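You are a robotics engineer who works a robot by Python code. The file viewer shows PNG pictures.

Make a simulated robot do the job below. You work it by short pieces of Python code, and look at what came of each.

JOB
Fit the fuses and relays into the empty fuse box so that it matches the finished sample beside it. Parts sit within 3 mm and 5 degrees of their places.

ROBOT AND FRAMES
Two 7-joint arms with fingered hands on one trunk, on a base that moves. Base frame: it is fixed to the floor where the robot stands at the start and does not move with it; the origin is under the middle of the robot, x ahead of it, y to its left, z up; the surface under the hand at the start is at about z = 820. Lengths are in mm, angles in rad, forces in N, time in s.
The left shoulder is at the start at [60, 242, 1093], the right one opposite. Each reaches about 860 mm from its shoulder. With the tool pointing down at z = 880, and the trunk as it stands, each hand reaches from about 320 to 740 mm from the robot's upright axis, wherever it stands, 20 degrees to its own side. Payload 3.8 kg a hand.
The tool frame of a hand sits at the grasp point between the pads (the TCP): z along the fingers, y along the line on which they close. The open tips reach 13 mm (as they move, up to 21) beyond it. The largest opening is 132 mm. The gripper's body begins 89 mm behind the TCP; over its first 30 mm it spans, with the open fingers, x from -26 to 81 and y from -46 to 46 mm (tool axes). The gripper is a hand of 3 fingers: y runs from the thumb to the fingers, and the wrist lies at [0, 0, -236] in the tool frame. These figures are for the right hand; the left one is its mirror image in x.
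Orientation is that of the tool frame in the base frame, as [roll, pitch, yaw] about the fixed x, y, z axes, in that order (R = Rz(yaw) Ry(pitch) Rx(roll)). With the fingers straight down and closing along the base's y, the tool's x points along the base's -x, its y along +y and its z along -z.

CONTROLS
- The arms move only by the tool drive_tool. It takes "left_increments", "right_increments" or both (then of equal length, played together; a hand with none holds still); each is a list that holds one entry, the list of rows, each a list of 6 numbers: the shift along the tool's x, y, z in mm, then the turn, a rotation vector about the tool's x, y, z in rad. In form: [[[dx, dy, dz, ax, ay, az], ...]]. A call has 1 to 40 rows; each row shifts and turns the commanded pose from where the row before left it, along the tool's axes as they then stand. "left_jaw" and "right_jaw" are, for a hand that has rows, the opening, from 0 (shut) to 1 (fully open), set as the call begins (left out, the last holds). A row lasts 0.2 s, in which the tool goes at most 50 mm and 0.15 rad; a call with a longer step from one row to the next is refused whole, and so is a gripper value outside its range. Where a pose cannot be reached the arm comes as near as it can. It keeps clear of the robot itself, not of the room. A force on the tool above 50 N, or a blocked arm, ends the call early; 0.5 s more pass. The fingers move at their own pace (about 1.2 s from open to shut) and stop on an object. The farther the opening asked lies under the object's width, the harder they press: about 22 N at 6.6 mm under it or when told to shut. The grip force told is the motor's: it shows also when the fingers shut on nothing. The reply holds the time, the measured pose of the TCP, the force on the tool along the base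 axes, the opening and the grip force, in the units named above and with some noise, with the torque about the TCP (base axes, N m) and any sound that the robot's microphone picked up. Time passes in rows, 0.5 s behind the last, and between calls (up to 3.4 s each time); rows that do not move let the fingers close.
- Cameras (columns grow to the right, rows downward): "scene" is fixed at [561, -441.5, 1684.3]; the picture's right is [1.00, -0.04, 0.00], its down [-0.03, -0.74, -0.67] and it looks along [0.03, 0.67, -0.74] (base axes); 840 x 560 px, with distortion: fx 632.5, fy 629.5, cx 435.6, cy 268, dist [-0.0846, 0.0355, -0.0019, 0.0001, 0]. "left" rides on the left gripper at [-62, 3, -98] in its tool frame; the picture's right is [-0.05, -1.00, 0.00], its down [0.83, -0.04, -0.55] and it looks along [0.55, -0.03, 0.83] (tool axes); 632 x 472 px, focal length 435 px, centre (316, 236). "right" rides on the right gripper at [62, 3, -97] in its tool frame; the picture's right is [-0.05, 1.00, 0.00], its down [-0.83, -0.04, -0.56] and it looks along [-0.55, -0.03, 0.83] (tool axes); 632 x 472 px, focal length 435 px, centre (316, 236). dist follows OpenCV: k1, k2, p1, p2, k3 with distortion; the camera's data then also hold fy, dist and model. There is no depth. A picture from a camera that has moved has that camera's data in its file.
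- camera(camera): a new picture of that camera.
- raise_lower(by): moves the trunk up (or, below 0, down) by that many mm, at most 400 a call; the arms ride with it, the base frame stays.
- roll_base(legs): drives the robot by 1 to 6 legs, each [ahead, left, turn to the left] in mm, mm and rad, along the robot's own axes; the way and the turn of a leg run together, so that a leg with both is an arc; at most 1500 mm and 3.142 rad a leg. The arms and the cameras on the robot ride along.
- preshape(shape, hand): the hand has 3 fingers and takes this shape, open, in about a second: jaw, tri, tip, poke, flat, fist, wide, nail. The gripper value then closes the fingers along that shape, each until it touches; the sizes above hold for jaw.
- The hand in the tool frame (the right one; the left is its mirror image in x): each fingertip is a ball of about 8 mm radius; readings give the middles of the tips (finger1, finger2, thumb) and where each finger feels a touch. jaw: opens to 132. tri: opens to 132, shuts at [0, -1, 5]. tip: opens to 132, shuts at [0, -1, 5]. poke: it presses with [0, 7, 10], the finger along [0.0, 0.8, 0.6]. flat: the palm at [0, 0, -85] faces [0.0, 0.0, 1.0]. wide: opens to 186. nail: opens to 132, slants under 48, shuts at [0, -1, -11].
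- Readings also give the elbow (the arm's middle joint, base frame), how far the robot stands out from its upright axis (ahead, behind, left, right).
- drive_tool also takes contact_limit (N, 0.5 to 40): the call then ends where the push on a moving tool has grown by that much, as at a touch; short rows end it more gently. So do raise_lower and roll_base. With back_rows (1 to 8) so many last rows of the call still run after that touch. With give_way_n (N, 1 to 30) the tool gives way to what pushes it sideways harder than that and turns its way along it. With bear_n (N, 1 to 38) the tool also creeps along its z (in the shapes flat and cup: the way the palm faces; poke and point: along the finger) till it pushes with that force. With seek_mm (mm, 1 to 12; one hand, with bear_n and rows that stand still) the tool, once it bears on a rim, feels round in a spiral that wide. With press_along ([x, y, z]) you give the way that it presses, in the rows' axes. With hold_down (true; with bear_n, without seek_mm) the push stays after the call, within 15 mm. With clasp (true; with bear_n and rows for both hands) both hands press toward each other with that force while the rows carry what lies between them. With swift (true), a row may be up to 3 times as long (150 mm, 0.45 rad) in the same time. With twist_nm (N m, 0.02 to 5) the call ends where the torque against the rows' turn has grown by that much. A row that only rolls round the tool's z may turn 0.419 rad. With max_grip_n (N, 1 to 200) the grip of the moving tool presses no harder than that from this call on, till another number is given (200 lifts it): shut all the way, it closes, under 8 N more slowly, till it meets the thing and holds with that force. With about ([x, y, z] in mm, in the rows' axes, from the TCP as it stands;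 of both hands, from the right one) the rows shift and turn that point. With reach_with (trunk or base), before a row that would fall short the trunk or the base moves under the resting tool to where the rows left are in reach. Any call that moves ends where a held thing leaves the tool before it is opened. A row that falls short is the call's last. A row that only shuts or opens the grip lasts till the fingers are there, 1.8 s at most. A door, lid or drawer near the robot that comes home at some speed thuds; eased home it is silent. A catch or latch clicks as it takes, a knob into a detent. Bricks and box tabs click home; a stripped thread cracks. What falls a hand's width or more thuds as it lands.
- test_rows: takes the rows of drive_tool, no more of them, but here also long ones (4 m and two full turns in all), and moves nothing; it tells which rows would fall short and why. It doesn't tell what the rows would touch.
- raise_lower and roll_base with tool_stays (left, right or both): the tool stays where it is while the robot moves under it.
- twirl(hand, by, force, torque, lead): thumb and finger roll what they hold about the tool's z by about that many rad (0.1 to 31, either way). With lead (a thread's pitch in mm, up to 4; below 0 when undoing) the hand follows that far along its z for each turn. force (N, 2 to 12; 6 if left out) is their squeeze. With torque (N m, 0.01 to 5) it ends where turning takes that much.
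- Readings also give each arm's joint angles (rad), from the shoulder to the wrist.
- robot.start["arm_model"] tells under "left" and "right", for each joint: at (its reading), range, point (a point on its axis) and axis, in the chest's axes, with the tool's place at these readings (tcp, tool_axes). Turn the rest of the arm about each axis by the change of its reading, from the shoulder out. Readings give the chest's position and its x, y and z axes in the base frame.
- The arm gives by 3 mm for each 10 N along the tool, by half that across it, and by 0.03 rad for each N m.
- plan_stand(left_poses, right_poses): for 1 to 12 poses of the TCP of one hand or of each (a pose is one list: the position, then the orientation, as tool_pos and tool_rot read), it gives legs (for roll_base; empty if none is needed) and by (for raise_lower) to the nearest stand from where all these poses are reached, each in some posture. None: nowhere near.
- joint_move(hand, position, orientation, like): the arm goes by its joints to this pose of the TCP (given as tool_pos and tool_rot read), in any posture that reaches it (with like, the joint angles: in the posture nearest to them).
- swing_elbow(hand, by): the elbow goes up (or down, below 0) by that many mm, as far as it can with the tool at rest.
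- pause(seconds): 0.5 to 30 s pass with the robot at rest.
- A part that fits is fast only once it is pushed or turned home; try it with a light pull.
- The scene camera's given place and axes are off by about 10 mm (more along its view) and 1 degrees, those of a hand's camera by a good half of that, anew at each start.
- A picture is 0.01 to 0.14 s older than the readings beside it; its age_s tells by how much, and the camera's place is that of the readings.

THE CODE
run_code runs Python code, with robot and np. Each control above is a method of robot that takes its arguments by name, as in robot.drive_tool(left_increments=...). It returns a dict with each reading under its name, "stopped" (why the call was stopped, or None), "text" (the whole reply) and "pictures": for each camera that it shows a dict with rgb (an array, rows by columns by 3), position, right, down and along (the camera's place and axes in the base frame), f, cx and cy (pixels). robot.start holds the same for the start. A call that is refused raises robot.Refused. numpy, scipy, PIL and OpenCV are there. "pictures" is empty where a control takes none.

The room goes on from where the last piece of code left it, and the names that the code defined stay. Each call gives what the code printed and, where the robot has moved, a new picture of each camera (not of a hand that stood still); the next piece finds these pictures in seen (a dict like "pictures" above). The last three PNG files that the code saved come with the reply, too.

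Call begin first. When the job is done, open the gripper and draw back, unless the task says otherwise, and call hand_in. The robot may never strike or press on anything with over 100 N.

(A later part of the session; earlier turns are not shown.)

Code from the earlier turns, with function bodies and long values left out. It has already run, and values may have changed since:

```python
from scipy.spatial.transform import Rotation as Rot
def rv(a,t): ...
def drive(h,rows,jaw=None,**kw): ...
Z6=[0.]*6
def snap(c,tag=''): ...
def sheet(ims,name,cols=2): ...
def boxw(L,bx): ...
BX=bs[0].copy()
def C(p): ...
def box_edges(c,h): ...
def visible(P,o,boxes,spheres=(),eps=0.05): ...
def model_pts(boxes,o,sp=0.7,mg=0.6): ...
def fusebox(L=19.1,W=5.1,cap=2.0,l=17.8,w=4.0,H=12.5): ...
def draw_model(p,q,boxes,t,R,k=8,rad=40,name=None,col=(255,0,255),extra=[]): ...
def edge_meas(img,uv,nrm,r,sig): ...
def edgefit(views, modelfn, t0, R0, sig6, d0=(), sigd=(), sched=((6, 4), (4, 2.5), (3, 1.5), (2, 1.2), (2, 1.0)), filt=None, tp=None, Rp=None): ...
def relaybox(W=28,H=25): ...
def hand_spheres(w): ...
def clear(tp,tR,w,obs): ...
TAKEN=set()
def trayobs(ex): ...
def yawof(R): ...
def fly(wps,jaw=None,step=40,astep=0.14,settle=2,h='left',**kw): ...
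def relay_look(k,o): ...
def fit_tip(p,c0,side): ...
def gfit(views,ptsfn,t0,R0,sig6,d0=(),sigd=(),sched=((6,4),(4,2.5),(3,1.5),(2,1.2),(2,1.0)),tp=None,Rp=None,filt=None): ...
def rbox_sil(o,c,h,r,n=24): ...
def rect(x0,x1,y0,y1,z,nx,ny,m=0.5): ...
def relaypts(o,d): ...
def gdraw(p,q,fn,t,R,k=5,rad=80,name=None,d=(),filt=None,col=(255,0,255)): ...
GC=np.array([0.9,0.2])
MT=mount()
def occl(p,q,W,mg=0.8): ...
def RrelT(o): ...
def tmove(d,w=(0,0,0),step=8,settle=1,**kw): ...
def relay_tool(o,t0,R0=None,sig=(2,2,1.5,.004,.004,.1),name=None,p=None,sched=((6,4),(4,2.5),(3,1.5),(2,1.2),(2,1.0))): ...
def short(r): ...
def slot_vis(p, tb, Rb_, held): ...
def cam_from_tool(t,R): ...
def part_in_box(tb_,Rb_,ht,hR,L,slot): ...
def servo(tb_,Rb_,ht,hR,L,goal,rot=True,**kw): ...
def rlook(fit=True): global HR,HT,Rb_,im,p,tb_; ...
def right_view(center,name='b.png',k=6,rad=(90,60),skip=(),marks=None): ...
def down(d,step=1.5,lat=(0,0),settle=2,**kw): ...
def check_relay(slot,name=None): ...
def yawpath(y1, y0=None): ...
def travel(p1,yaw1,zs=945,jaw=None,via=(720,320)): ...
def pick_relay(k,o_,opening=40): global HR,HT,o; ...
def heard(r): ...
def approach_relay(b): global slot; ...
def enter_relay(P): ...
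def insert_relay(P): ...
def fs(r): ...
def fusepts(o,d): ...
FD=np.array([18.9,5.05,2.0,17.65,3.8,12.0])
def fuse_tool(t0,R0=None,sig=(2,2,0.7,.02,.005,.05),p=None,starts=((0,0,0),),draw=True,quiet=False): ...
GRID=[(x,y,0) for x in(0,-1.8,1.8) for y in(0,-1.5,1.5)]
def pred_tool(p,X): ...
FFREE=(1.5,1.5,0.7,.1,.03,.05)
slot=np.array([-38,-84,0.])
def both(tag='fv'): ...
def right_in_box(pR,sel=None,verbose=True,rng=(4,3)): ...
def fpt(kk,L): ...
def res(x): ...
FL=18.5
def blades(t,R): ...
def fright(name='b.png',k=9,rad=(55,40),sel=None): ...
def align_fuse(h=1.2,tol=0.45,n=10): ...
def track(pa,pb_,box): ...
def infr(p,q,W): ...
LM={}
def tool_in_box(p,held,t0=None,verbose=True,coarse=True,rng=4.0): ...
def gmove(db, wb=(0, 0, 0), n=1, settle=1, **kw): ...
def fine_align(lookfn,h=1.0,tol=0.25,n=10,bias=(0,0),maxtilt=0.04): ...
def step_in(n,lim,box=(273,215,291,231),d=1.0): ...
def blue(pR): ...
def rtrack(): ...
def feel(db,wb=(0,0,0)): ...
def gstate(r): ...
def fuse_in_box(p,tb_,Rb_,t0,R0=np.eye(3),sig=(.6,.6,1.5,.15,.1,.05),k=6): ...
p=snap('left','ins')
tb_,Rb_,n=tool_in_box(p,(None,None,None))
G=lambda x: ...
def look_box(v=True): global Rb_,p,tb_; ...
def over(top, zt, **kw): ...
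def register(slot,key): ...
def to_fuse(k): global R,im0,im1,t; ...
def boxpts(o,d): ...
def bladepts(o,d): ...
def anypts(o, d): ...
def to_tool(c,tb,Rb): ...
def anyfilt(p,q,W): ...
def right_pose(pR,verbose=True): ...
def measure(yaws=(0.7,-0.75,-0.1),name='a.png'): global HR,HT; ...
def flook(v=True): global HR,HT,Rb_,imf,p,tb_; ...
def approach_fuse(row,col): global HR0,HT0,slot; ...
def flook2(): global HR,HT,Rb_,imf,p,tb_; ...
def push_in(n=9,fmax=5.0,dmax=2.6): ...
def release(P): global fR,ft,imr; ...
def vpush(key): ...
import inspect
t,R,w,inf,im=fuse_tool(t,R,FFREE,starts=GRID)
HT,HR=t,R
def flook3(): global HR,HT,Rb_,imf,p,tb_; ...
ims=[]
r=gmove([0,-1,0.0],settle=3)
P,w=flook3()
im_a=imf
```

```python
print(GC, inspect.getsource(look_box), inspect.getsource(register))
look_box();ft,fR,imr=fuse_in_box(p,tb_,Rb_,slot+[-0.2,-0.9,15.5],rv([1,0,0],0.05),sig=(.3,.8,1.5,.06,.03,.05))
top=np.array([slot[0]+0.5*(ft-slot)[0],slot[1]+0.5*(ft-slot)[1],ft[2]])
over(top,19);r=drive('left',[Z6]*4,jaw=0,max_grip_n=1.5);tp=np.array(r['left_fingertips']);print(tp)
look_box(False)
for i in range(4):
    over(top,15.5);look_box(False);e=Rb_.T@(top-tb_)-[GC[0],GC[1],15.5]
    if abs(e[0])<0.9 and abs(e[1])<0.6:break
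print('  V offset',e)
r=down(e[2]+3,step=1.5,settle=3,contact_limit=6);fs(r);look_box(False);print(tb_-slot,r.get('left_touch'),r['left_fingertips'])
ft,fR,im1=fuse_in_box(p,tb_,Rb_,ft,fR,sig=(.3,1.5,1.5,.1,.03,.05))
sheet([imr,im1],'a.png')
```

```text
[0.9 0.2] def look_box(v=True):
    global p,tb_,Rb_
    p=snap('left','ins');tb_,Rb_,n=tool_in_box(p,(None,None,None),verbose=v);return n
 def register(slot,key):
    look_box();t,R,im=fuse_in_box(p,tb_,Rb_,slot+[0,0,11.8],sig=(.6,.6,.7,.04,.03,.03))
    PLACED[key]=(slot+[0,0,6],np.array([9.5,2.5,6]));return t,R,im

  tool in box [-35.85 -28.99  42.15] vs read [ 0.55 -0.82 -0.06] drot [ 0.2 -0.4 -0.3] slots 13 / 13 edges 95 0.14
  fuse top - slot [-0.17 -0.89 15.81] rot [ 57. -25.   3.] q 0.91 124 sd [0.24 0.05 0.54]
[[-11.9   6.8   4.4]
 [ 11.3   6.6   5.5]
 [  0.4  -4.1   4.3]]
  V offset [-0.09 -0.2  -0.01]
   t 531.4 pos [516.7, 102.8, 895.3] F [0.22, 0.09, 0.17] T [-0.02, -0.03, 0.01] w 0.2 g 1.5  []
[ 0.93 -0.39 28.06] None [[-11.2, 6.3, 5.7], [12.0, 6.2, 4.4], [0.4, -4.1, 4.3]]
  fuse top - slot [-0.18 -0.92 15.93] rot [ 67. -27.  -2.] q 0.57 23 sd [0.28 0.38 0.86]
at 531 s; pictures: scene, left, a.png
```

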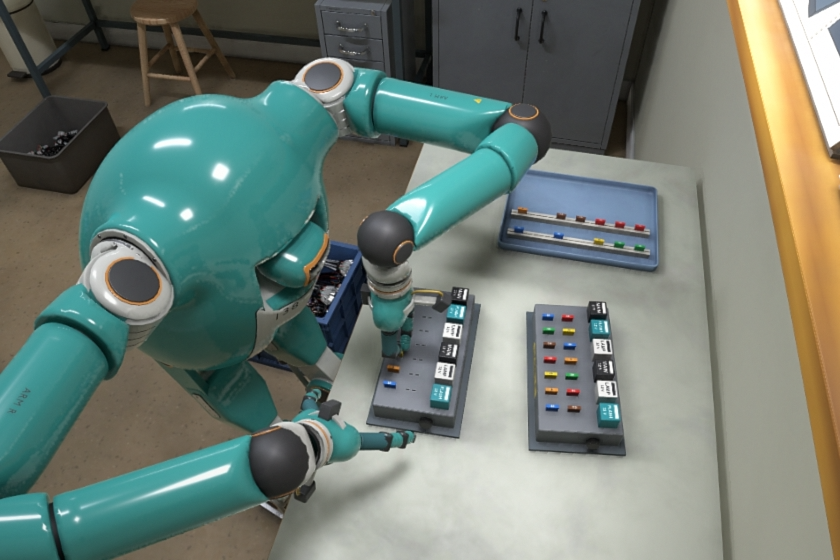

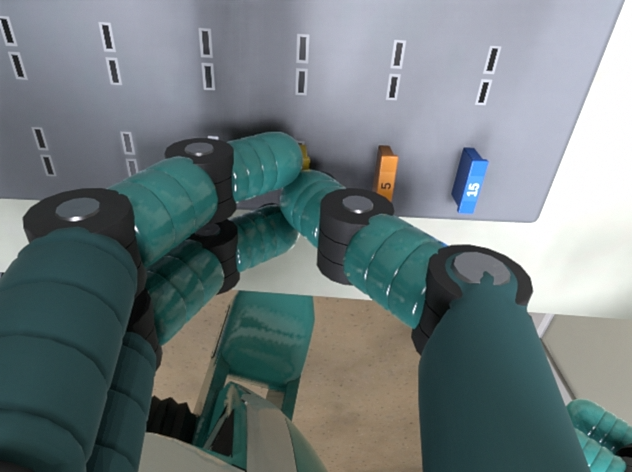

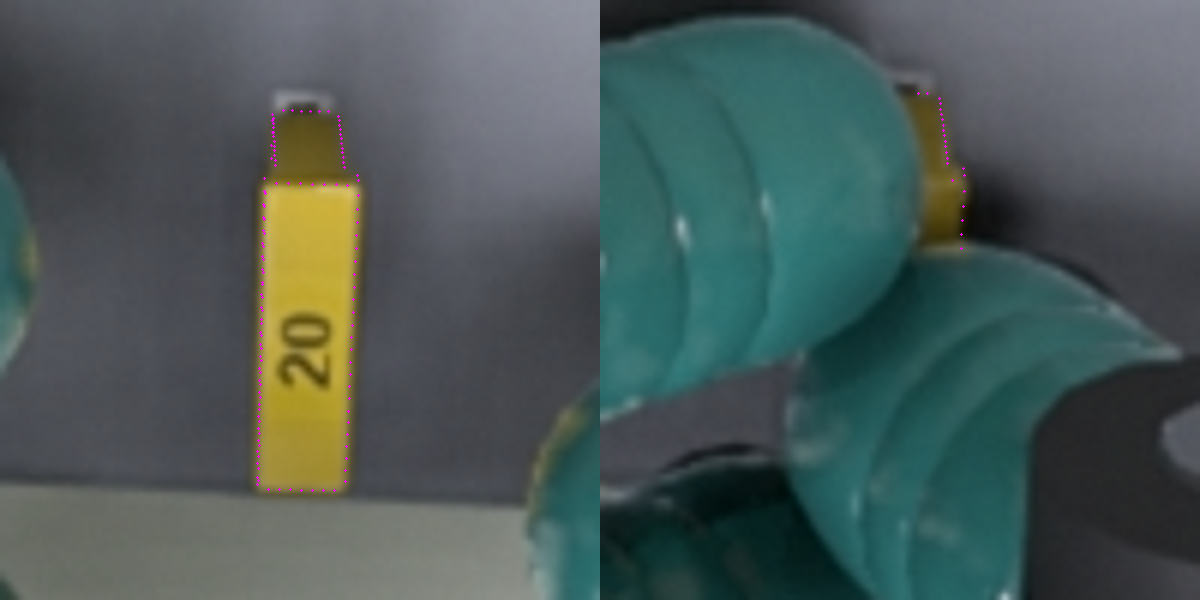

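```python
def fuse_tilt(z0=15.8,a0=-0.2,ro0=0.0,k=5):
    # 1-D search over lean for a fuse that pivots in its slot
    cq=cam_from_tool(tb_,Rb_);fl=lambda p,q,W:occl(p,q,(W-tb_)@Rb_,0.3);best=None
    for ro in (ro0,ro0-0.07,ro0+0.07):
        t0=slot+[a0,-np.sin(ro)*(z0+0.5),z0]
        o_=gfit([(p,cq)],fusepts,t0,rv([1,0,0],ro),(.2,.8,1.0,.03,.02,.02),filt=fl,sched=((3,2),(2,1.2),(2,1.0)))
        if best is None or o_[3]['q']>best[3]['q']:best=o_
    t,R,d,inf=best
    return t,R,inf,gdraw(p,cq,fusepts,t,R,k=k,rad=40,filt=fl)
ims=[]
def pstep(dz,db=0,da=0):
    global r,ft,fR
    r=gmove([da,db,-dz],settle=3);look_box(False);F=rv([0,0,1],BX[3]).T@np.array(r['left_mean force'])
    ft,fR,inf,im=fuse_tilt(ft[2]-slot[2],ro0=-(ft-slot)[1]/16.3);ims.append(im)
    print('F',F.round(1),'tool',(tb_-slot).round(1),'top',(ft-slot).round(1),'q',round(inf['q'],2),inf['n'],'touch',r.get('left_touch'),'tips y',[x[1] for x in r['left_fingertips']],heard(r))
    return F
pstep(1.5);pstep(1.2,0.8);pstep(1.2,0.0)
sheet(ims,'a.png',3)
```

```text
F [ 0.2 -0.4  1.8] tool [ 0.9 -0.5 27.7] top [-0.2 -1.  15.7] q 0.76 21 touch [None, None, [0.0, -2.3, 10.9]] tips y [6.3, 6.2, -4.1] []
F [ 0.5 -0.2  4. ] tool [ 0.7 -0.2 27.4] top [-0.2  0.1 15.7] q 0.58 19 touch [None, None, [0.0, -2.2, 10.8]] tips y [6.3, 6.2, -4.1] []
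F [-0.  -1.1  6.9] tool [ 0.4  0.  26.9] top [-0.2  0.2 15.5] q 0.72 18 touch [None, None, [-0.2, -1.8, 9.8]] tips y [6.3, 6.2, -4.1] []
at 534 s; pictures: scene, a.png
```

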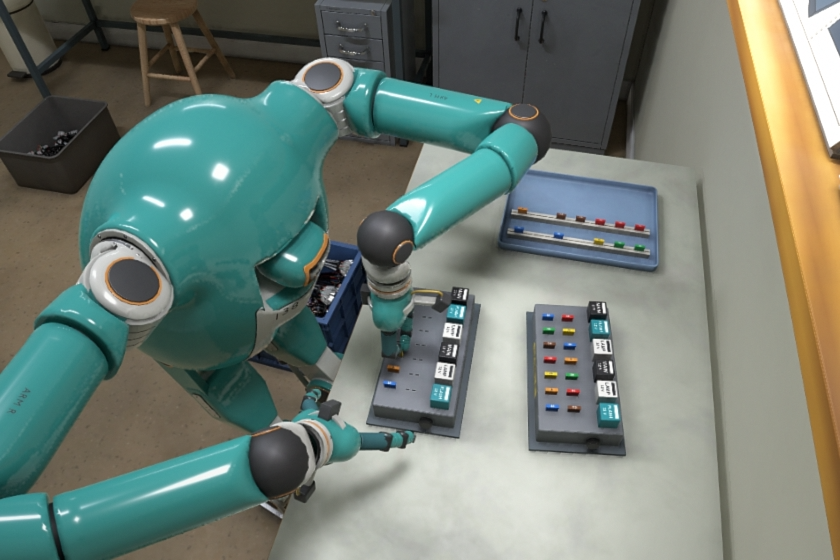

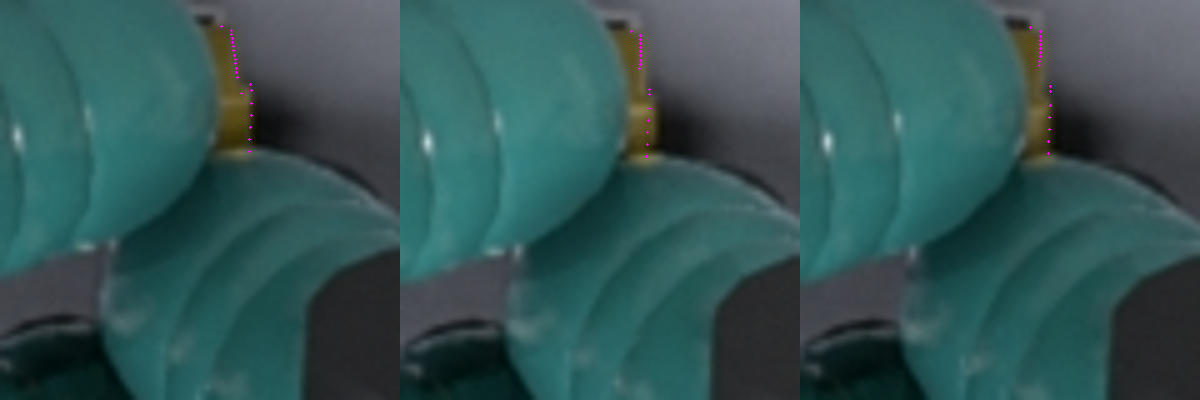

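```python
ims=[];snapd=False
for i in range(7):
    eb=(ft-slot)[1]
    F=pstep(1.2,-np.clip(eb,-1,1) if abs(eb)>0.6 else 0);snapd=snapd or bool(heard(r))
    if (snapd and F[2]>11) or F[2]>15 or abs((ft-slot)[1])>2:break
sheet(ims,'a.png',4)
```

```text
F [ 0.4 -1.   8.8] tool [ 0.1 -0.1 26.2] top [-0.2  0.3 15.6] q 0.69 16 touch [None, None, [-0.3, -0.9, 10.0]] tips y [6.4, 6.2, -3.2] []
F [-0.  -0.7  8. ] tool [ 0.4 -0.3 24.8] top [-0.2  1.3 15.7] q 1.0 3 touch [None, None, [0.5, -2.1, 9.9]] tips y [6.4, 6.2, -3.2] []
code43:32: RuntimeWarning: invalid value encountered in scalar divide
  return t,R,d,dict(q=float(np.sum((np.abs(f)<0.5*w)&(w>0))/len(f)),n=len(f),sd=sd,cost=s.cost,x=x)
F [ 0.2 -0.6  6.8] tool [ 0.2 -0.8 23.5] top [-0.2  1.3 15.7] q nan 0 touch [None, None, [-0.1, -1.4, 10.0]] tips y [6.4, 6.2, -3.2] ['heard: snap']
F [ 0.6 -0.8  7.7] tool [ 0.2 -1.2 23.3] top [-0.2  1.3 15.7] q nan 0 touch [[-7.9, 1.9, 7.4], None, [0.4, -1.3, 9.8]] tips y [6.4, 6.2, -3.2] []
F [ 0.9 -0.2 10.1] tool [ 0.6 -2.6 22.4] top [-0.2  1.3 15.7] q 0.33 6 touch [[-8.0, 3.0, 7.3], [9.4, 3.3, 9.4], [0.2, -0.8, 9.9]] tips y [6.4, 7.0, -3.2] []
F [ 0.1  1.1 11.8] tool [ 0.7 -3.5 21.9] top [-0.2  0.8 15.6] q 0.86 7 touch [[-7.7, 3.4, 8.7], [9.2, 2.1, 9.2], [-0.5, -0.6, 10.0]] tips y [6.4, 7.0, -3.2] []
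at 540 s; pictures: scene, left, a.png
```

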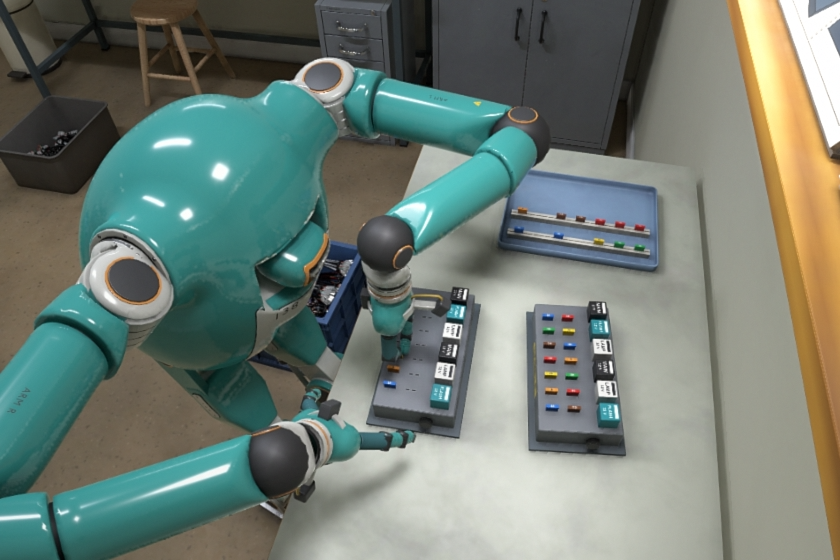

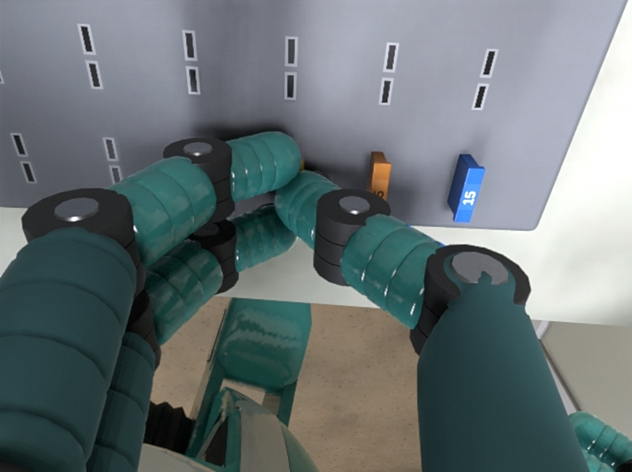

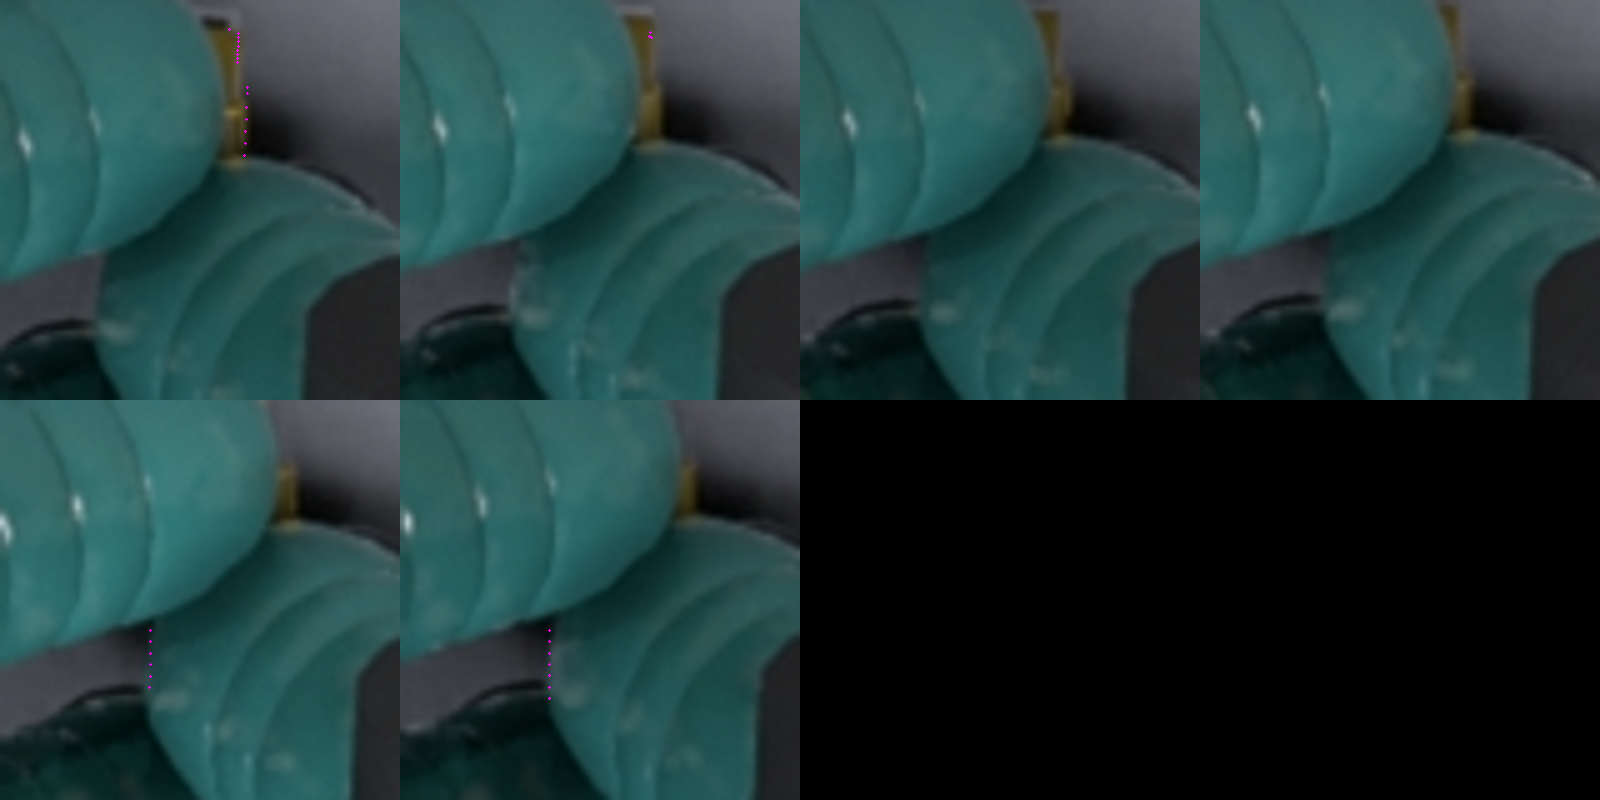

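```python
def finish(key):
    r=down(-9,step=2.5,settle=0);r=down(-18,step=8,jaw=24/132,max_grip_n=200,settle=3)
    t,R,im=register(slot,key);pR,im2=right_view(slot+[0,0,9],name=None,k=6,rad=(50,50));sheet([im,G(im2)],'b.png')
    assert abs(t[2]-11.7)<1.0 and np.abs(t-slot)[:2].max()<0.8
    LM[key]=(slot+[0,0,11.7],np.eye(3))
finish('F0_4')
```

```text
tool in box [-37.73 -31.43  44.07] vs read [-0.91 -0.14  0.47] drot [-1.2  0.  -0.1] slots 13 / 13 edges 109 0.18
  fuse top - slot [-0.16 -0.07 11.86] rot [ -1. -15.   1.] q 0.97 124 sd [0.22 0.05 0.51]
at 543 s; pictures: scene, left, b.png
```

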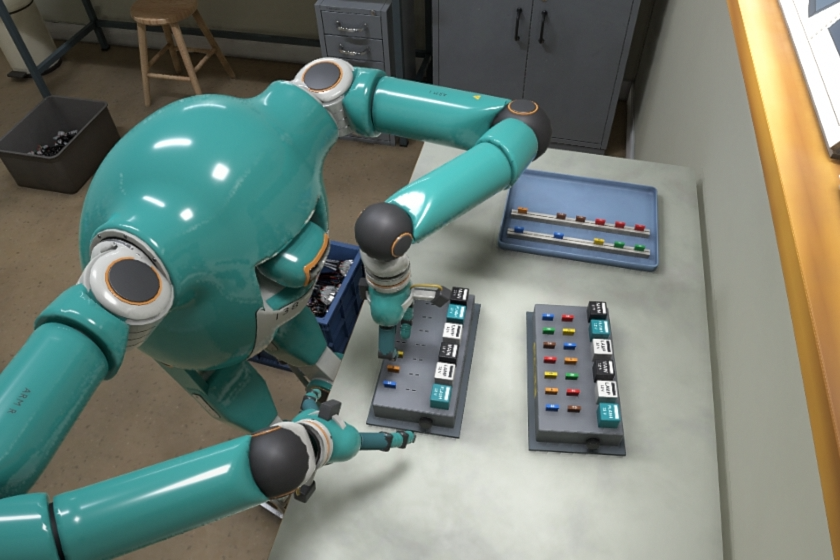

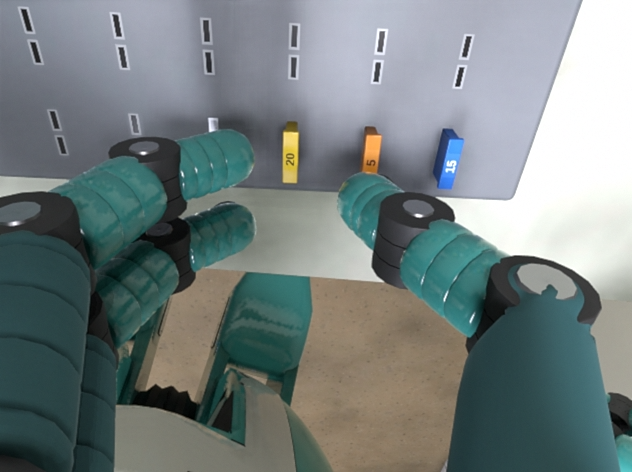

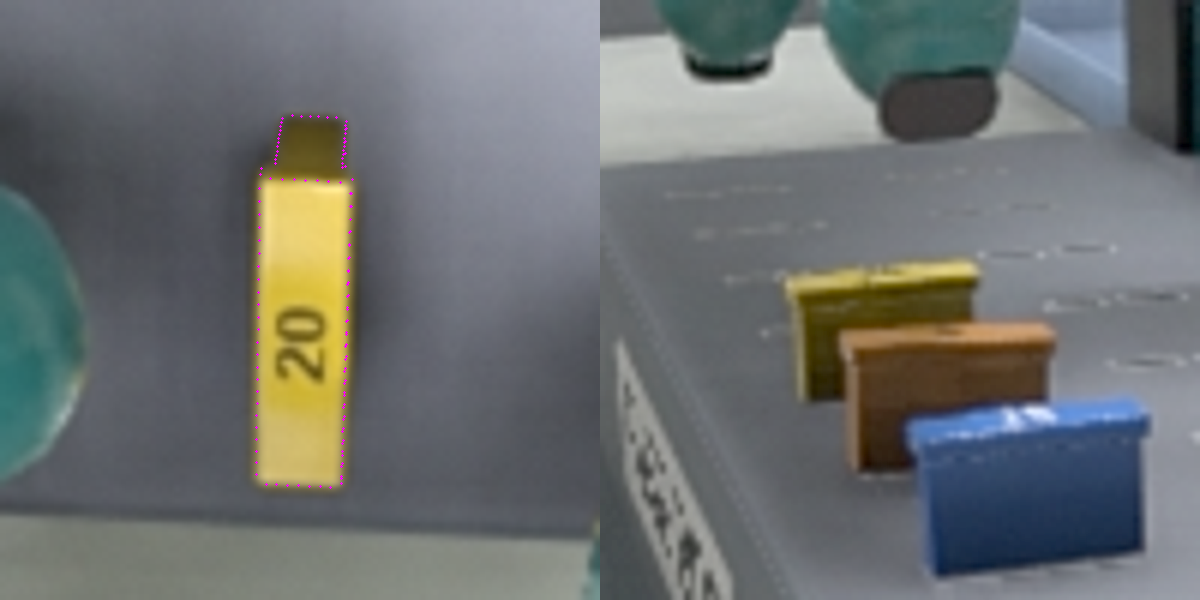

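```python
def flook3(ros=(0,0.07,-0.07)):
    global tb_,Rb_,p,HT,HR,imf
    p=snap('left','ins');tb_,Rb_,n=tool_in_box(p,(HT,HR,fusebox(*FD)),verbose=False)
    fl=lambda p,q,W:occl(p,q,W,0.3);best=None
    for ro in ros:
        o_=gfit([(p,MT)],fusepts,HT,rv([1,0,0],ro)@HR,(.1,1.5,1.5,.12,.02,.06),tp=np.r_[HT0[0],HT[1:]],filt=fl,sched=((3,2),(2,1.2),(2,1.0)))
        if best is None or o_[3]['q']>best[3]['q']+0.03:best=o_
    HT,HR,d,inf=best;imf=gdraw(p,MT,fusepts,HT,HR,k=5,rad=50,filt=fl);p['fq']=inf['q']
    P=tb_+Rb_@(HT+HR@[0,0,-FL]);w=Rot.from_matrix(Rb_@HR).as_rotvec()
    print('  TOP',(tb_+Rb_@HT-slot).round(1),'TIP',(P-slot).round(1),'rot',(w*1000).round(0),'| drift',(HT-HT0).round(1),'q',round(inf['q'],2),'tool',(tb_-slot).round(1),end=' ')
    return P,w
def approach_fuse(row,col):
    global slot,HT0,HR0
    slot=np.array([(-38,-6)[row],84-28*col,0.]);HT0,HR0=HT.copy(),HR.copy()
    Rn=rv([0,0,1],BX[3])@HR.T
    fly([(boxw(slot+[0,0,18],BX)[0]-Rn@(HT+HR@[0,0,-FL]),Rn)]);P,w=flook();assert np.abs(P-slot)[:2].max()<3.8 and p['fq']>0.45
    servo(tb_,Rb_,HT,HR,FL,slot+[0,0,8],rot=np.abs(w).max()>0.015);P,w=flook();assert np.abs(P-slot)[:2].max()<2.5
    servo(tb_,Rb_,HT,HR,FL,slot+[0,0,3],rot=False,contact_limit=3)
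    for j in range(3):
        P=fine_align(lambda:flook(False),h=2.0,tol=0.35,n=7)
        if np.abs(P-slot)[:2].max()<0.42:break
    return P
def push_in(n=9,fmax=4.5,dmax=2.4):
    ims=[];lat=np.zeros(2)
    for i in range(n):
        r=down(1.2,step=1.2,lat=lat,settle=3);P,w=flook3();F=rv([0,0,1],BX[3]).T@np.array(r['left_mean force']);print('F',F.round(1),heard(r),r['stopped'] or '');ims.append(imf)
        top=tb_+Rb_@HT-slot;lat=np.zeros(2)
        if P[2]<-0.8 and abs(top[1])>0.8:lat[1]=-np.clip(top[1],-1,1)
        if F[2]>fmax or heard(r) or P[2]<-dmax or np.abs(w).max()>0.15 or (HT-HT0)[2]<-1.8:break
    return P,w,F,ims
def upright():
    for i in range(4):
        top=tb_+Rb_@HT-slot
        if abs(top[1])<0.7:break
        r=gmove([0,-np.clip(top[1]*0.6,-0.8,0.8),0],settle=3);P,w=flook3();print()
def vpush(key):
    global ft,fR,ims
    top=np.array([slot[0]+0.5*(ft-slot)[0],slot[1]+0.6*(ft-slot)[1]+0.2,ft[2]])
    over(top,19);r=drive('left',[Z6]*4,jaw=0,max_grip_n=1.5);tp=np.array(r['left_fingertips']);assert tp[:2,1].max()<8 and tp[2,1]>-8.5,tp
    look_box(False)
    for i in range(4):
        over(top,15.5);look_box(False);e=Rb_.T@(top-tb_)-[GC[0],GC[1],15.5]
        if abs(e[0])<0.9 and abs(e[1])<0.7:break
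    print('  V offset',e,'tips y',tp[:,1]);snapd=False;ims=[]
    r=down(e[2]+3,step=1.5,settle=1,contact_limit=6);look_box(False);b0=(tb_-slot)[1];f0=(ft-slot)[1];db=0;z0=ft[2];touch=False
    for i in range(18):
        r=gmove([0,db,-1.25],settle=3);look_box(False);F=rv([0,0,1],BX[3]).T@np.array(r['left_mean force']);snapd=snapd or bool(heard(r));tl=tb_-slot
        if F[2]<1.2 and not touch:b0=tl[1]
        else:touch=True
        eb=f0+tl[1]-b0;src='tool'
        if not snapd and tl[2]>z0+9.8:
            t,R,inf,im=fuse_tilt(z0,ro0=-eb/16.3);ims.append(im)
            if inf['n']>=14 and inf['q']>0.6:eb=0.5*(eb+(t-slot)[1]);src='cam %.1f'%(t-slot)[1]
        db=-np.clip(eb*0.8,-0.8,0.8) if (touch and abs(eb)>0.55 and not snapd) else 0
        print('  F',F.round(1),'tool',tl.round(1),'lean',round(eb,1),src,'touch',[x is not None for x in r.get('left_touch') or []],heard(r))
        if (snapd and F[2]>11) or F[2]>15 or np.hypot(F[0],F[1])>5 or (abs(eb)>2.6 and not snapd):break
    finish(key);assert snapd
def pick(k):
    global t,R,HT,HR
    to_fuse(k)
    r=drive('left',[Z6]*5,jaw=0,max_grip_n=5);tc=r.get('left_touch');print(tc)
    t,R,w,inf,im=fuse_tool(t,R,FFREE,starts=GRID);sheet([im1,im],'b.png')
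    assert tc and all(x is not None for x in tc) and abs(w[2])<0.12 and inf['q']>0.45
    tmove([0,0,-9],step=2.5,settle=2);r=tmove([0,0,-20],step=6,settle=3);tc=r.get('left_touch');print(tc)
    t,R,w,inf,im2=fuse_tool(t,R,FFREE,starts=GRID);sheet([im,im2],'b.png')
    assert tc and all(x is not None for x in tc) and abs(w[2])<0.12 and inf['q']>0.45
    TAKEN.add(k);HT,HR=t,R
pick('r5');measure()
```

```text
fuse in tool [ 1.15  0.33 27.18] rot mrad [-1. -2. -0.] q 0.77 96 tip [ 1.11  0.36 45.68] sd [0.26 0.05 0.54] [11.  5.  7.]
  fuse in tool [ 0.16  0.53 11.35] rot mrad [-4. -4. -1.] q 0.68 96 tip [ 0.09  0.61 29.85] sd [0.28 0.05 0.53] [10.  5.  7.]
  fuse in tool [0.34 0.02 1.53] rot mrad [-1. -4.  4.] q 0.65 98 tip [ 0.26  0.03 20.03] sd [0.29 0.04 0.51] [10.  5.  6.]
  fuse in tool [ 1.65 -0.07  2.44] rot mrad [-1. -4.  4.] q 0.62 98 tip [ 1.57 -0.04 20.94] sd [0.29 0.05 0.49] [10.  5.  6.]
  fuse in tool [0.64 0.11 2.33] rot mrad [-6. -2. -9.] q 0.59 98 tip [ 0.6   0.23 20.83] sd [0.29 0.05 0.51] [10.  5.  6.]
  fuse in tool [ 0.25 -0.01  0.24] rot mrad [ 0. -2.  3.] q 0.65 98 tip [ 0.22 -0.01 18.74] sd [0.29 0.04 0.5 ] [10.  5.  6.]
  fuse in tool [ 1.37 -0.29  1.41] rot mrad [-2. -4.  5.] q 0.62 98 tip [ 1.3  -0.25 19.91] sd [0.29 0.04 0.5 ] [10.  5.  6.]
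[[-8.5, 3.1, 2.9], [9.8, 3.1, 3.2], [0.2, -1.9, 3.2]]
  fuse in tool [2.64 1.57 1.28] rot mrad [123.  -5. -43.] q 0.63 93 tip [ 2.51 -0.7  19.64] sd [0.37 0.05 0.61] [10. 17.  8.]
[[-7.1, 3.7, 4.0], [10.1, 1.6, 2.7], [1.5, -0.7, 3.2]]
  fuse in tool [3.38 1.68 1.37] rot mrad [  84.    3. -148.] q 0.68 82 tip [ 3.32  0.13 19.8 ] sd [0.38 0.12 0.61] [10. 18.  9.]
Traceback (most recent call last):
  File "code112", line 68, in <module>
    pick('r5');measure()
    ~~~~^^^^^^
  File "code112", line 66, in pick
    assert tc and all(x is not None for x in tc) and abs(w[2])<0.12 and inf['q']>0.45
           ^^^^^^^^^^^^^^^^^^^^^^^^^^^^^^^^^^^^^^^^^^^^^^^^^^^^^^^^^^^^^^^^^^^^^^^^^^
AssertionError
at 555 s; pictures: scene, left, b.png
```

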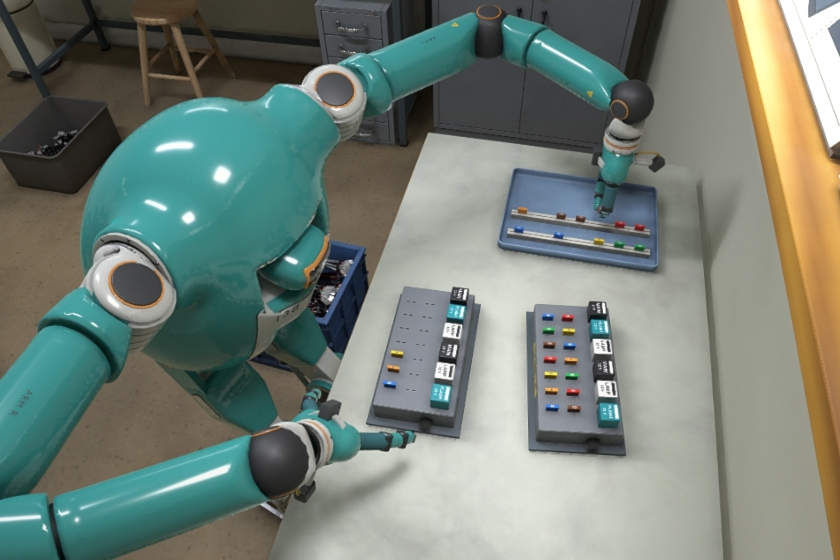

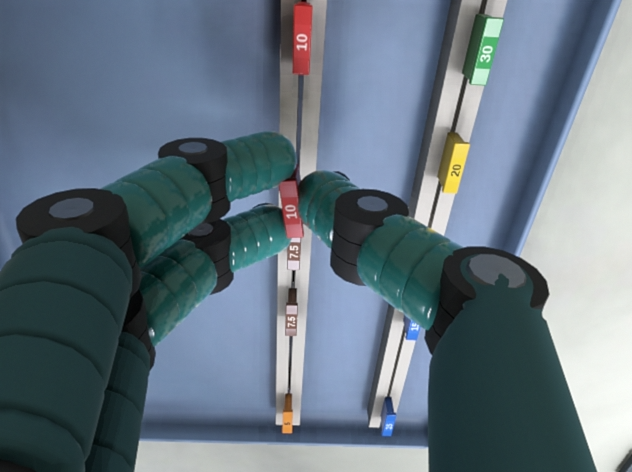

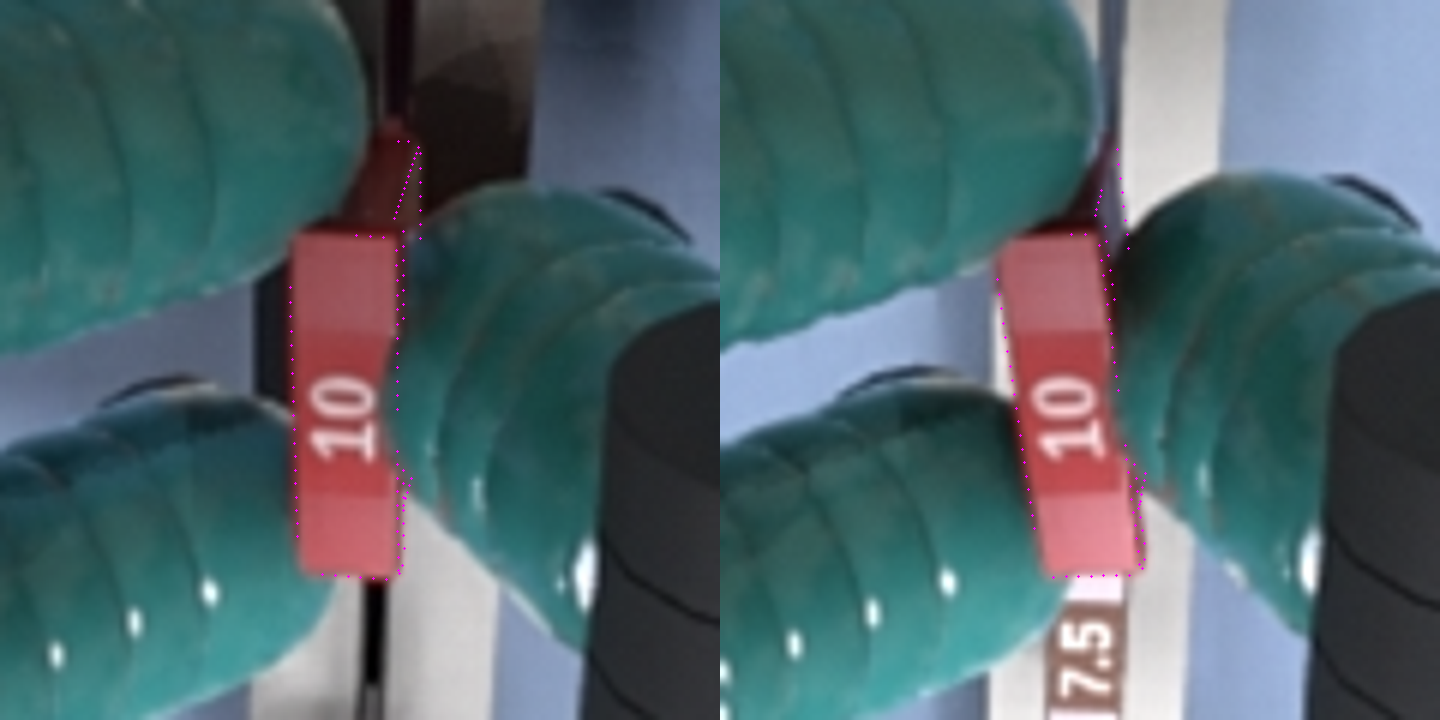

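```python
ims=[]
for i in range(3):
    r=robot.pause(seconds=1.5);print(r.get('left_touch'),r['left_fingertips'],r['left_grasp_force'])
    t,R,w,inf,im=fuse_tool(t,R,FFREE,starts=GRID[:3]);ims.append(im)
sheet([ims[0],ims[-1]],'a.png');print(FFREE,GRID)
```

```text
[[-6.7, 4.2, 4.4], [11.1, 1.8, 2.4], [1.2, -0.8, 2.2]] [[-11.7, 8.2, 5.4], [12.2, 7.6, 4.5], [-0.1, -8.1, 4.2]] 3.6
  fuse in tool [3.39 1.64 1.38] rot mrad [  95.    5. -162.] q 0.79 62 tip [ 3.34 -0.11 19.79] sd [0.38 0.14 0.63] [65. 18.  9.]
[[-7.9, 4.1, 4.2], [11.0, 1.7, 2.9], [1.1, -1.6, 2.5]] [[-11.7, 8.2, 5.4], [12.2, 7.6, 4.5], [-0.1, -8.1, 4.2]] 3.7
  fuse in tool [3.4  1.64 1.4 ] rot mrad [  99.    6. -163.] q 0.79 61 tip [ 3.36 -0.19 19.81] sd [0.4  0.15 0.63] [64. 21. 10.]
[[-7.0, 4.4, 4.6], [10.6, 2.3, 2.8], [0.8, -1.5, 2.8]] [[-11.7, 8.2, 5.4], [11.9, 9.2, 5.6], [-0.1, -8.1, 4.2]] 3.5
  fuse in tool [3.75 1.67 1.73] rot mrad [  88.  -17. -122.] q 0.7 88 tip [ 3.34  0.07 20.16] sd [0.39 0.15 0.61] [ 9. 21.  8.]
(1.5, 1.5, 0.7, 0.1, 0.03, 0.05) [(0, 0, 0), (0, -1.5, 0), (0, 1.5, 0), (-1.8, 0, 0), (-1.8, -1.5, 0), (-1.8, 1.5, 0), (1.8, 0, 0), (1.8, -1.5, 0), (1.8, 1.5, 0)]
at 559 s; pictures: scene, a.png
```

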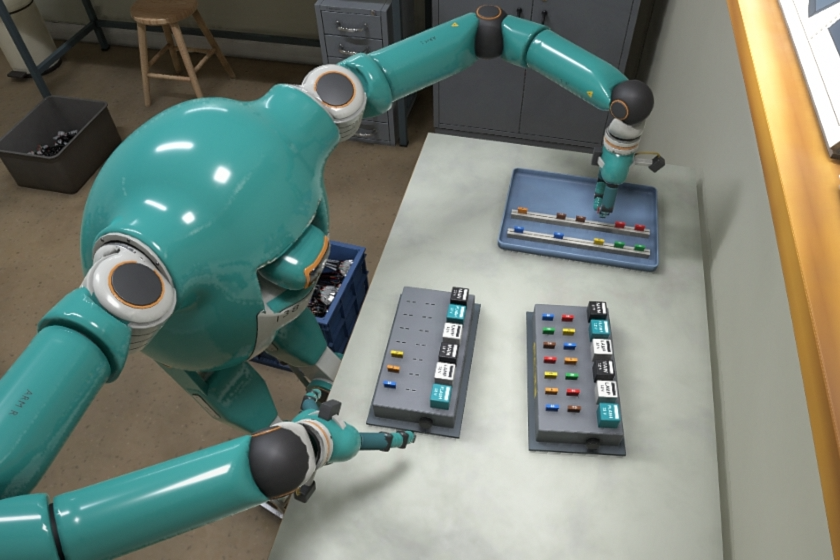

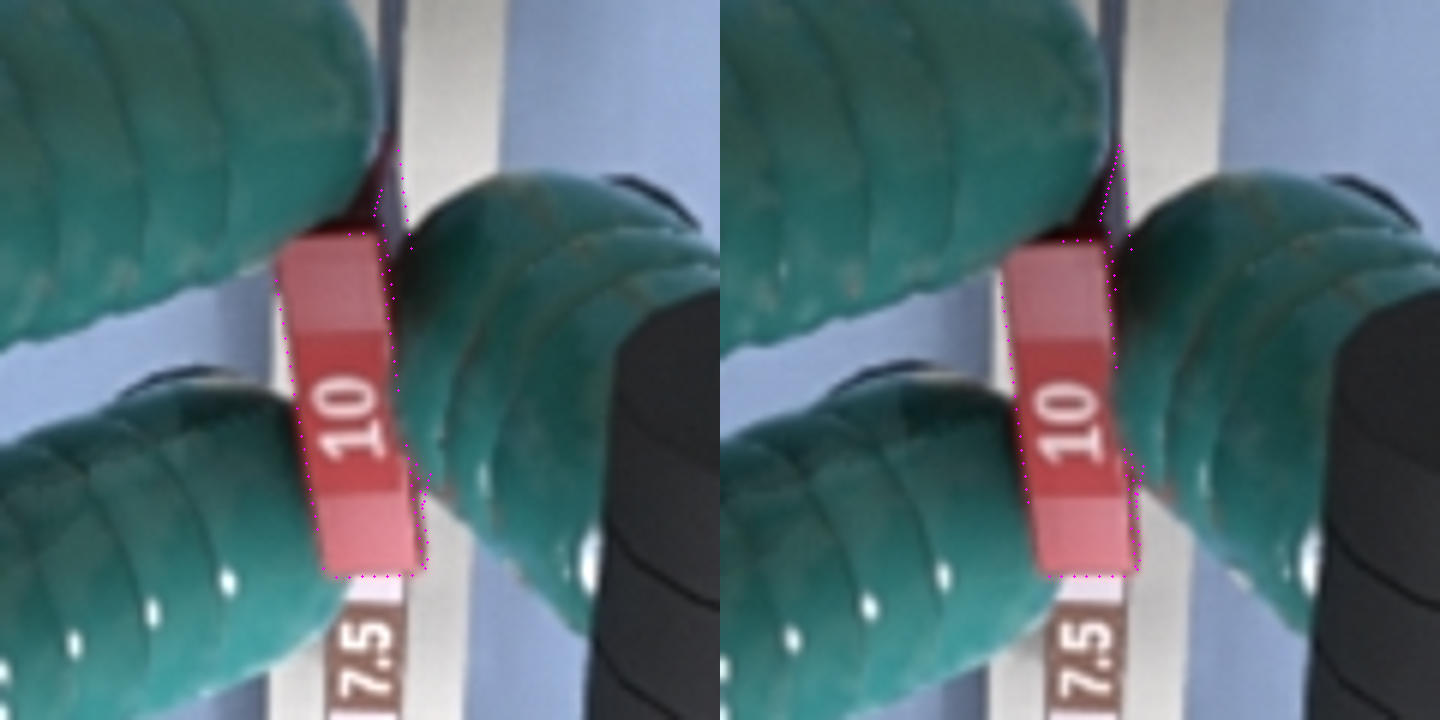

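```python
ims=[]
r=drive('left',[Z6]*3,jaw=0,max_grip_n=3)
for i in range(3):
    print(r.get('left_touch'),r['left_fingertips'],r['left_grasp_force'])
    t,R,w,inf,im=fuse_tool(t,R,FFREE,starts=GRID[:3]);ims.append(im)
    r=robot.pause(seconds=2)
sheet([ims[0],ims[-1]],'a.png')
```

```text
[[-7.0, 4.2, 3.9], [10.5, 2.4, 2.8], [0.6, -1.3, 2.7]] [[-11.7, 8.2, 5.4], [11.3, 9.3, 5.0], [-0.1, -8.1, 4.2]] 2.9
  fuse in tool [3.88 1.72 1.92] rot mrad [  86.  -21. -131.] q 0.71 91 tip [ 3.38  0.16 20.35] sd [0.37 0.13 0.61] [ 9. 16.  8.]
[[-7.1, 3.7, 4.3], [11.0, 1.7, 3.0], [0.4, -1.4, 2.8]] [[-11.7, 8.2, 5.4], [11.3, 9.3, 5.0], [-0.1, -8.1, 4.2]] 2.6
  fuse in tool [3.95 1.72 2.03] rot mrad [  87.  -20. -131.] q 0.71 89 tip [ 3.47  0.15 20.46] sd [0.37 0.13 0.61] [ 9. 16.  8.]
[[-7.3, 4.5, 3.7], [10.9, 2.1, 2.7], [1.5, -1.6, 3.3]] [[-11.7, 8.2, 5.4], [11.3, 9.3, 5.0], [-0.1, -8.1, 4.2]] 3.2
  fuse in tool [4.   1.72 2.12] rot mrad [  86.  -19. -131.] q 0.7 88 tip [ 3.55  0.15 20.55] sd [0.37 0.13 0.61] [ 9. 16.  8.]
at 566 s; pictures: scene, a.png
```

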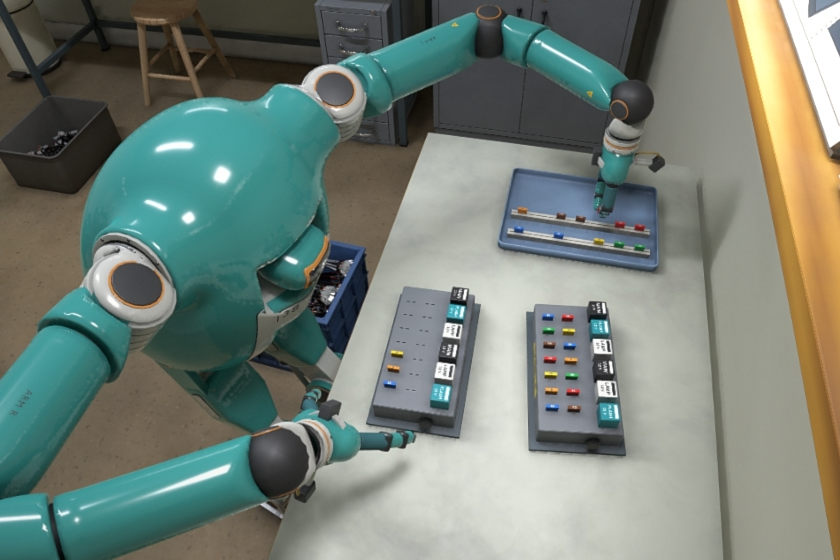

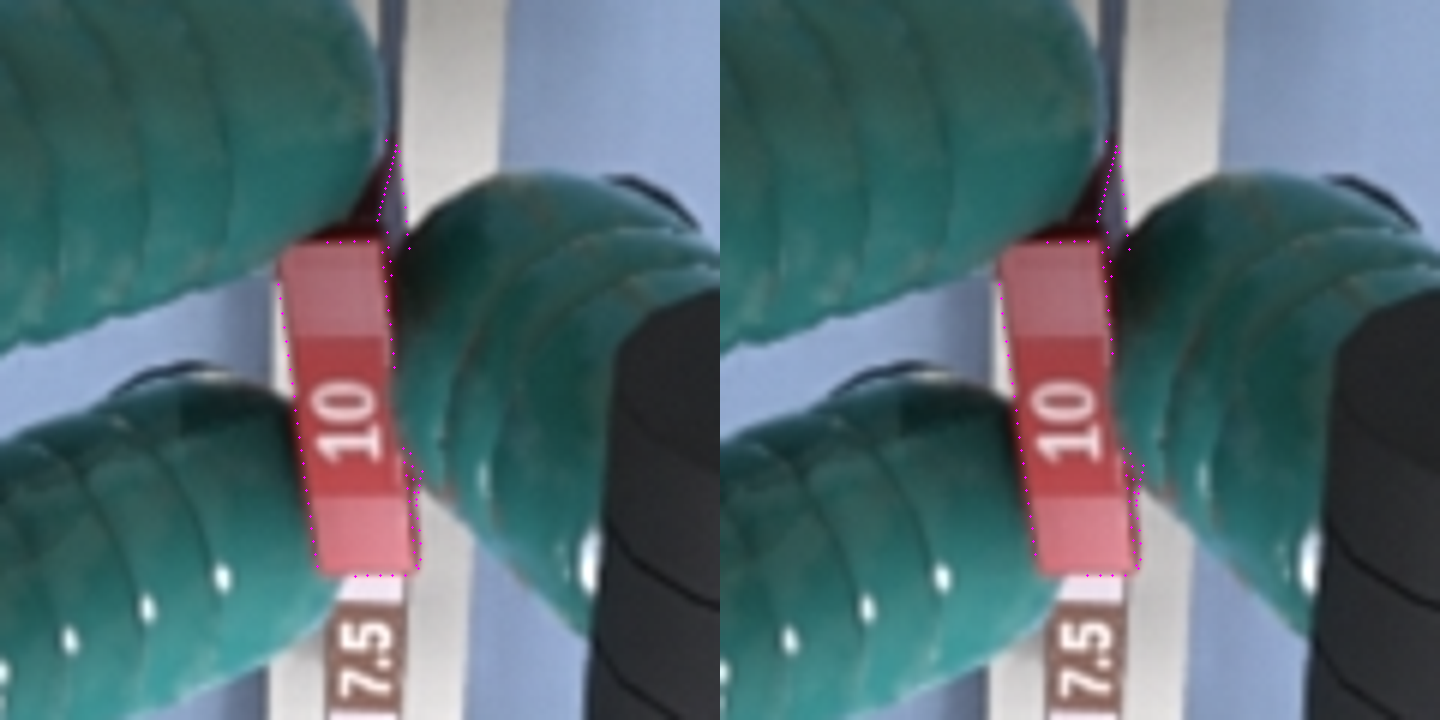

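```python
TAKEN.add('r5');HT,HR=t-[0.5,0,0.7],R
measure()
```

```text
tool in box [-46.69 -71.63  53.63] vs read [ 1.18 -1.02  0.24] drot [ 0.  -0.  -3.9] slots 3 / 3 edges 183 0.14
  right shift [-0.06  0.  ] [0.06 0.05] 0.99
  tool in box [-45.74 -73.55  54.96] vs read [-0.58 -0.96  0.17] drot [-2.1 -0.9 -0.1] slots 4 / 5 edges 73 0.27
  right shift [0. 0.] [0.22 0.38] 0.9
  tool in box [-46.18 -70.13  56.03] vs read [ 1.   -0.78  1.06] drot [-4.3 -0.4 -1.1] slots 8 / 9 edges 141 0.32
  right shift [0. 0.] [0.94 0.7 ] 0.84
  fuse in tool [3.54 1.54 1.55] rot mrad [  85.  -18. -168.] q 0.63 91 tip [ 3.09  0.   19.98] sd [0.28 0.1  0.43] [11.  9. 10.]
  MEASURED [ 2.53  1.49 -0.07] [  77.  -29. -155.] tip [ 1.88  0.12 18.36] q 0.59 146
at 574 s; pictures: scene, left, a.png
```

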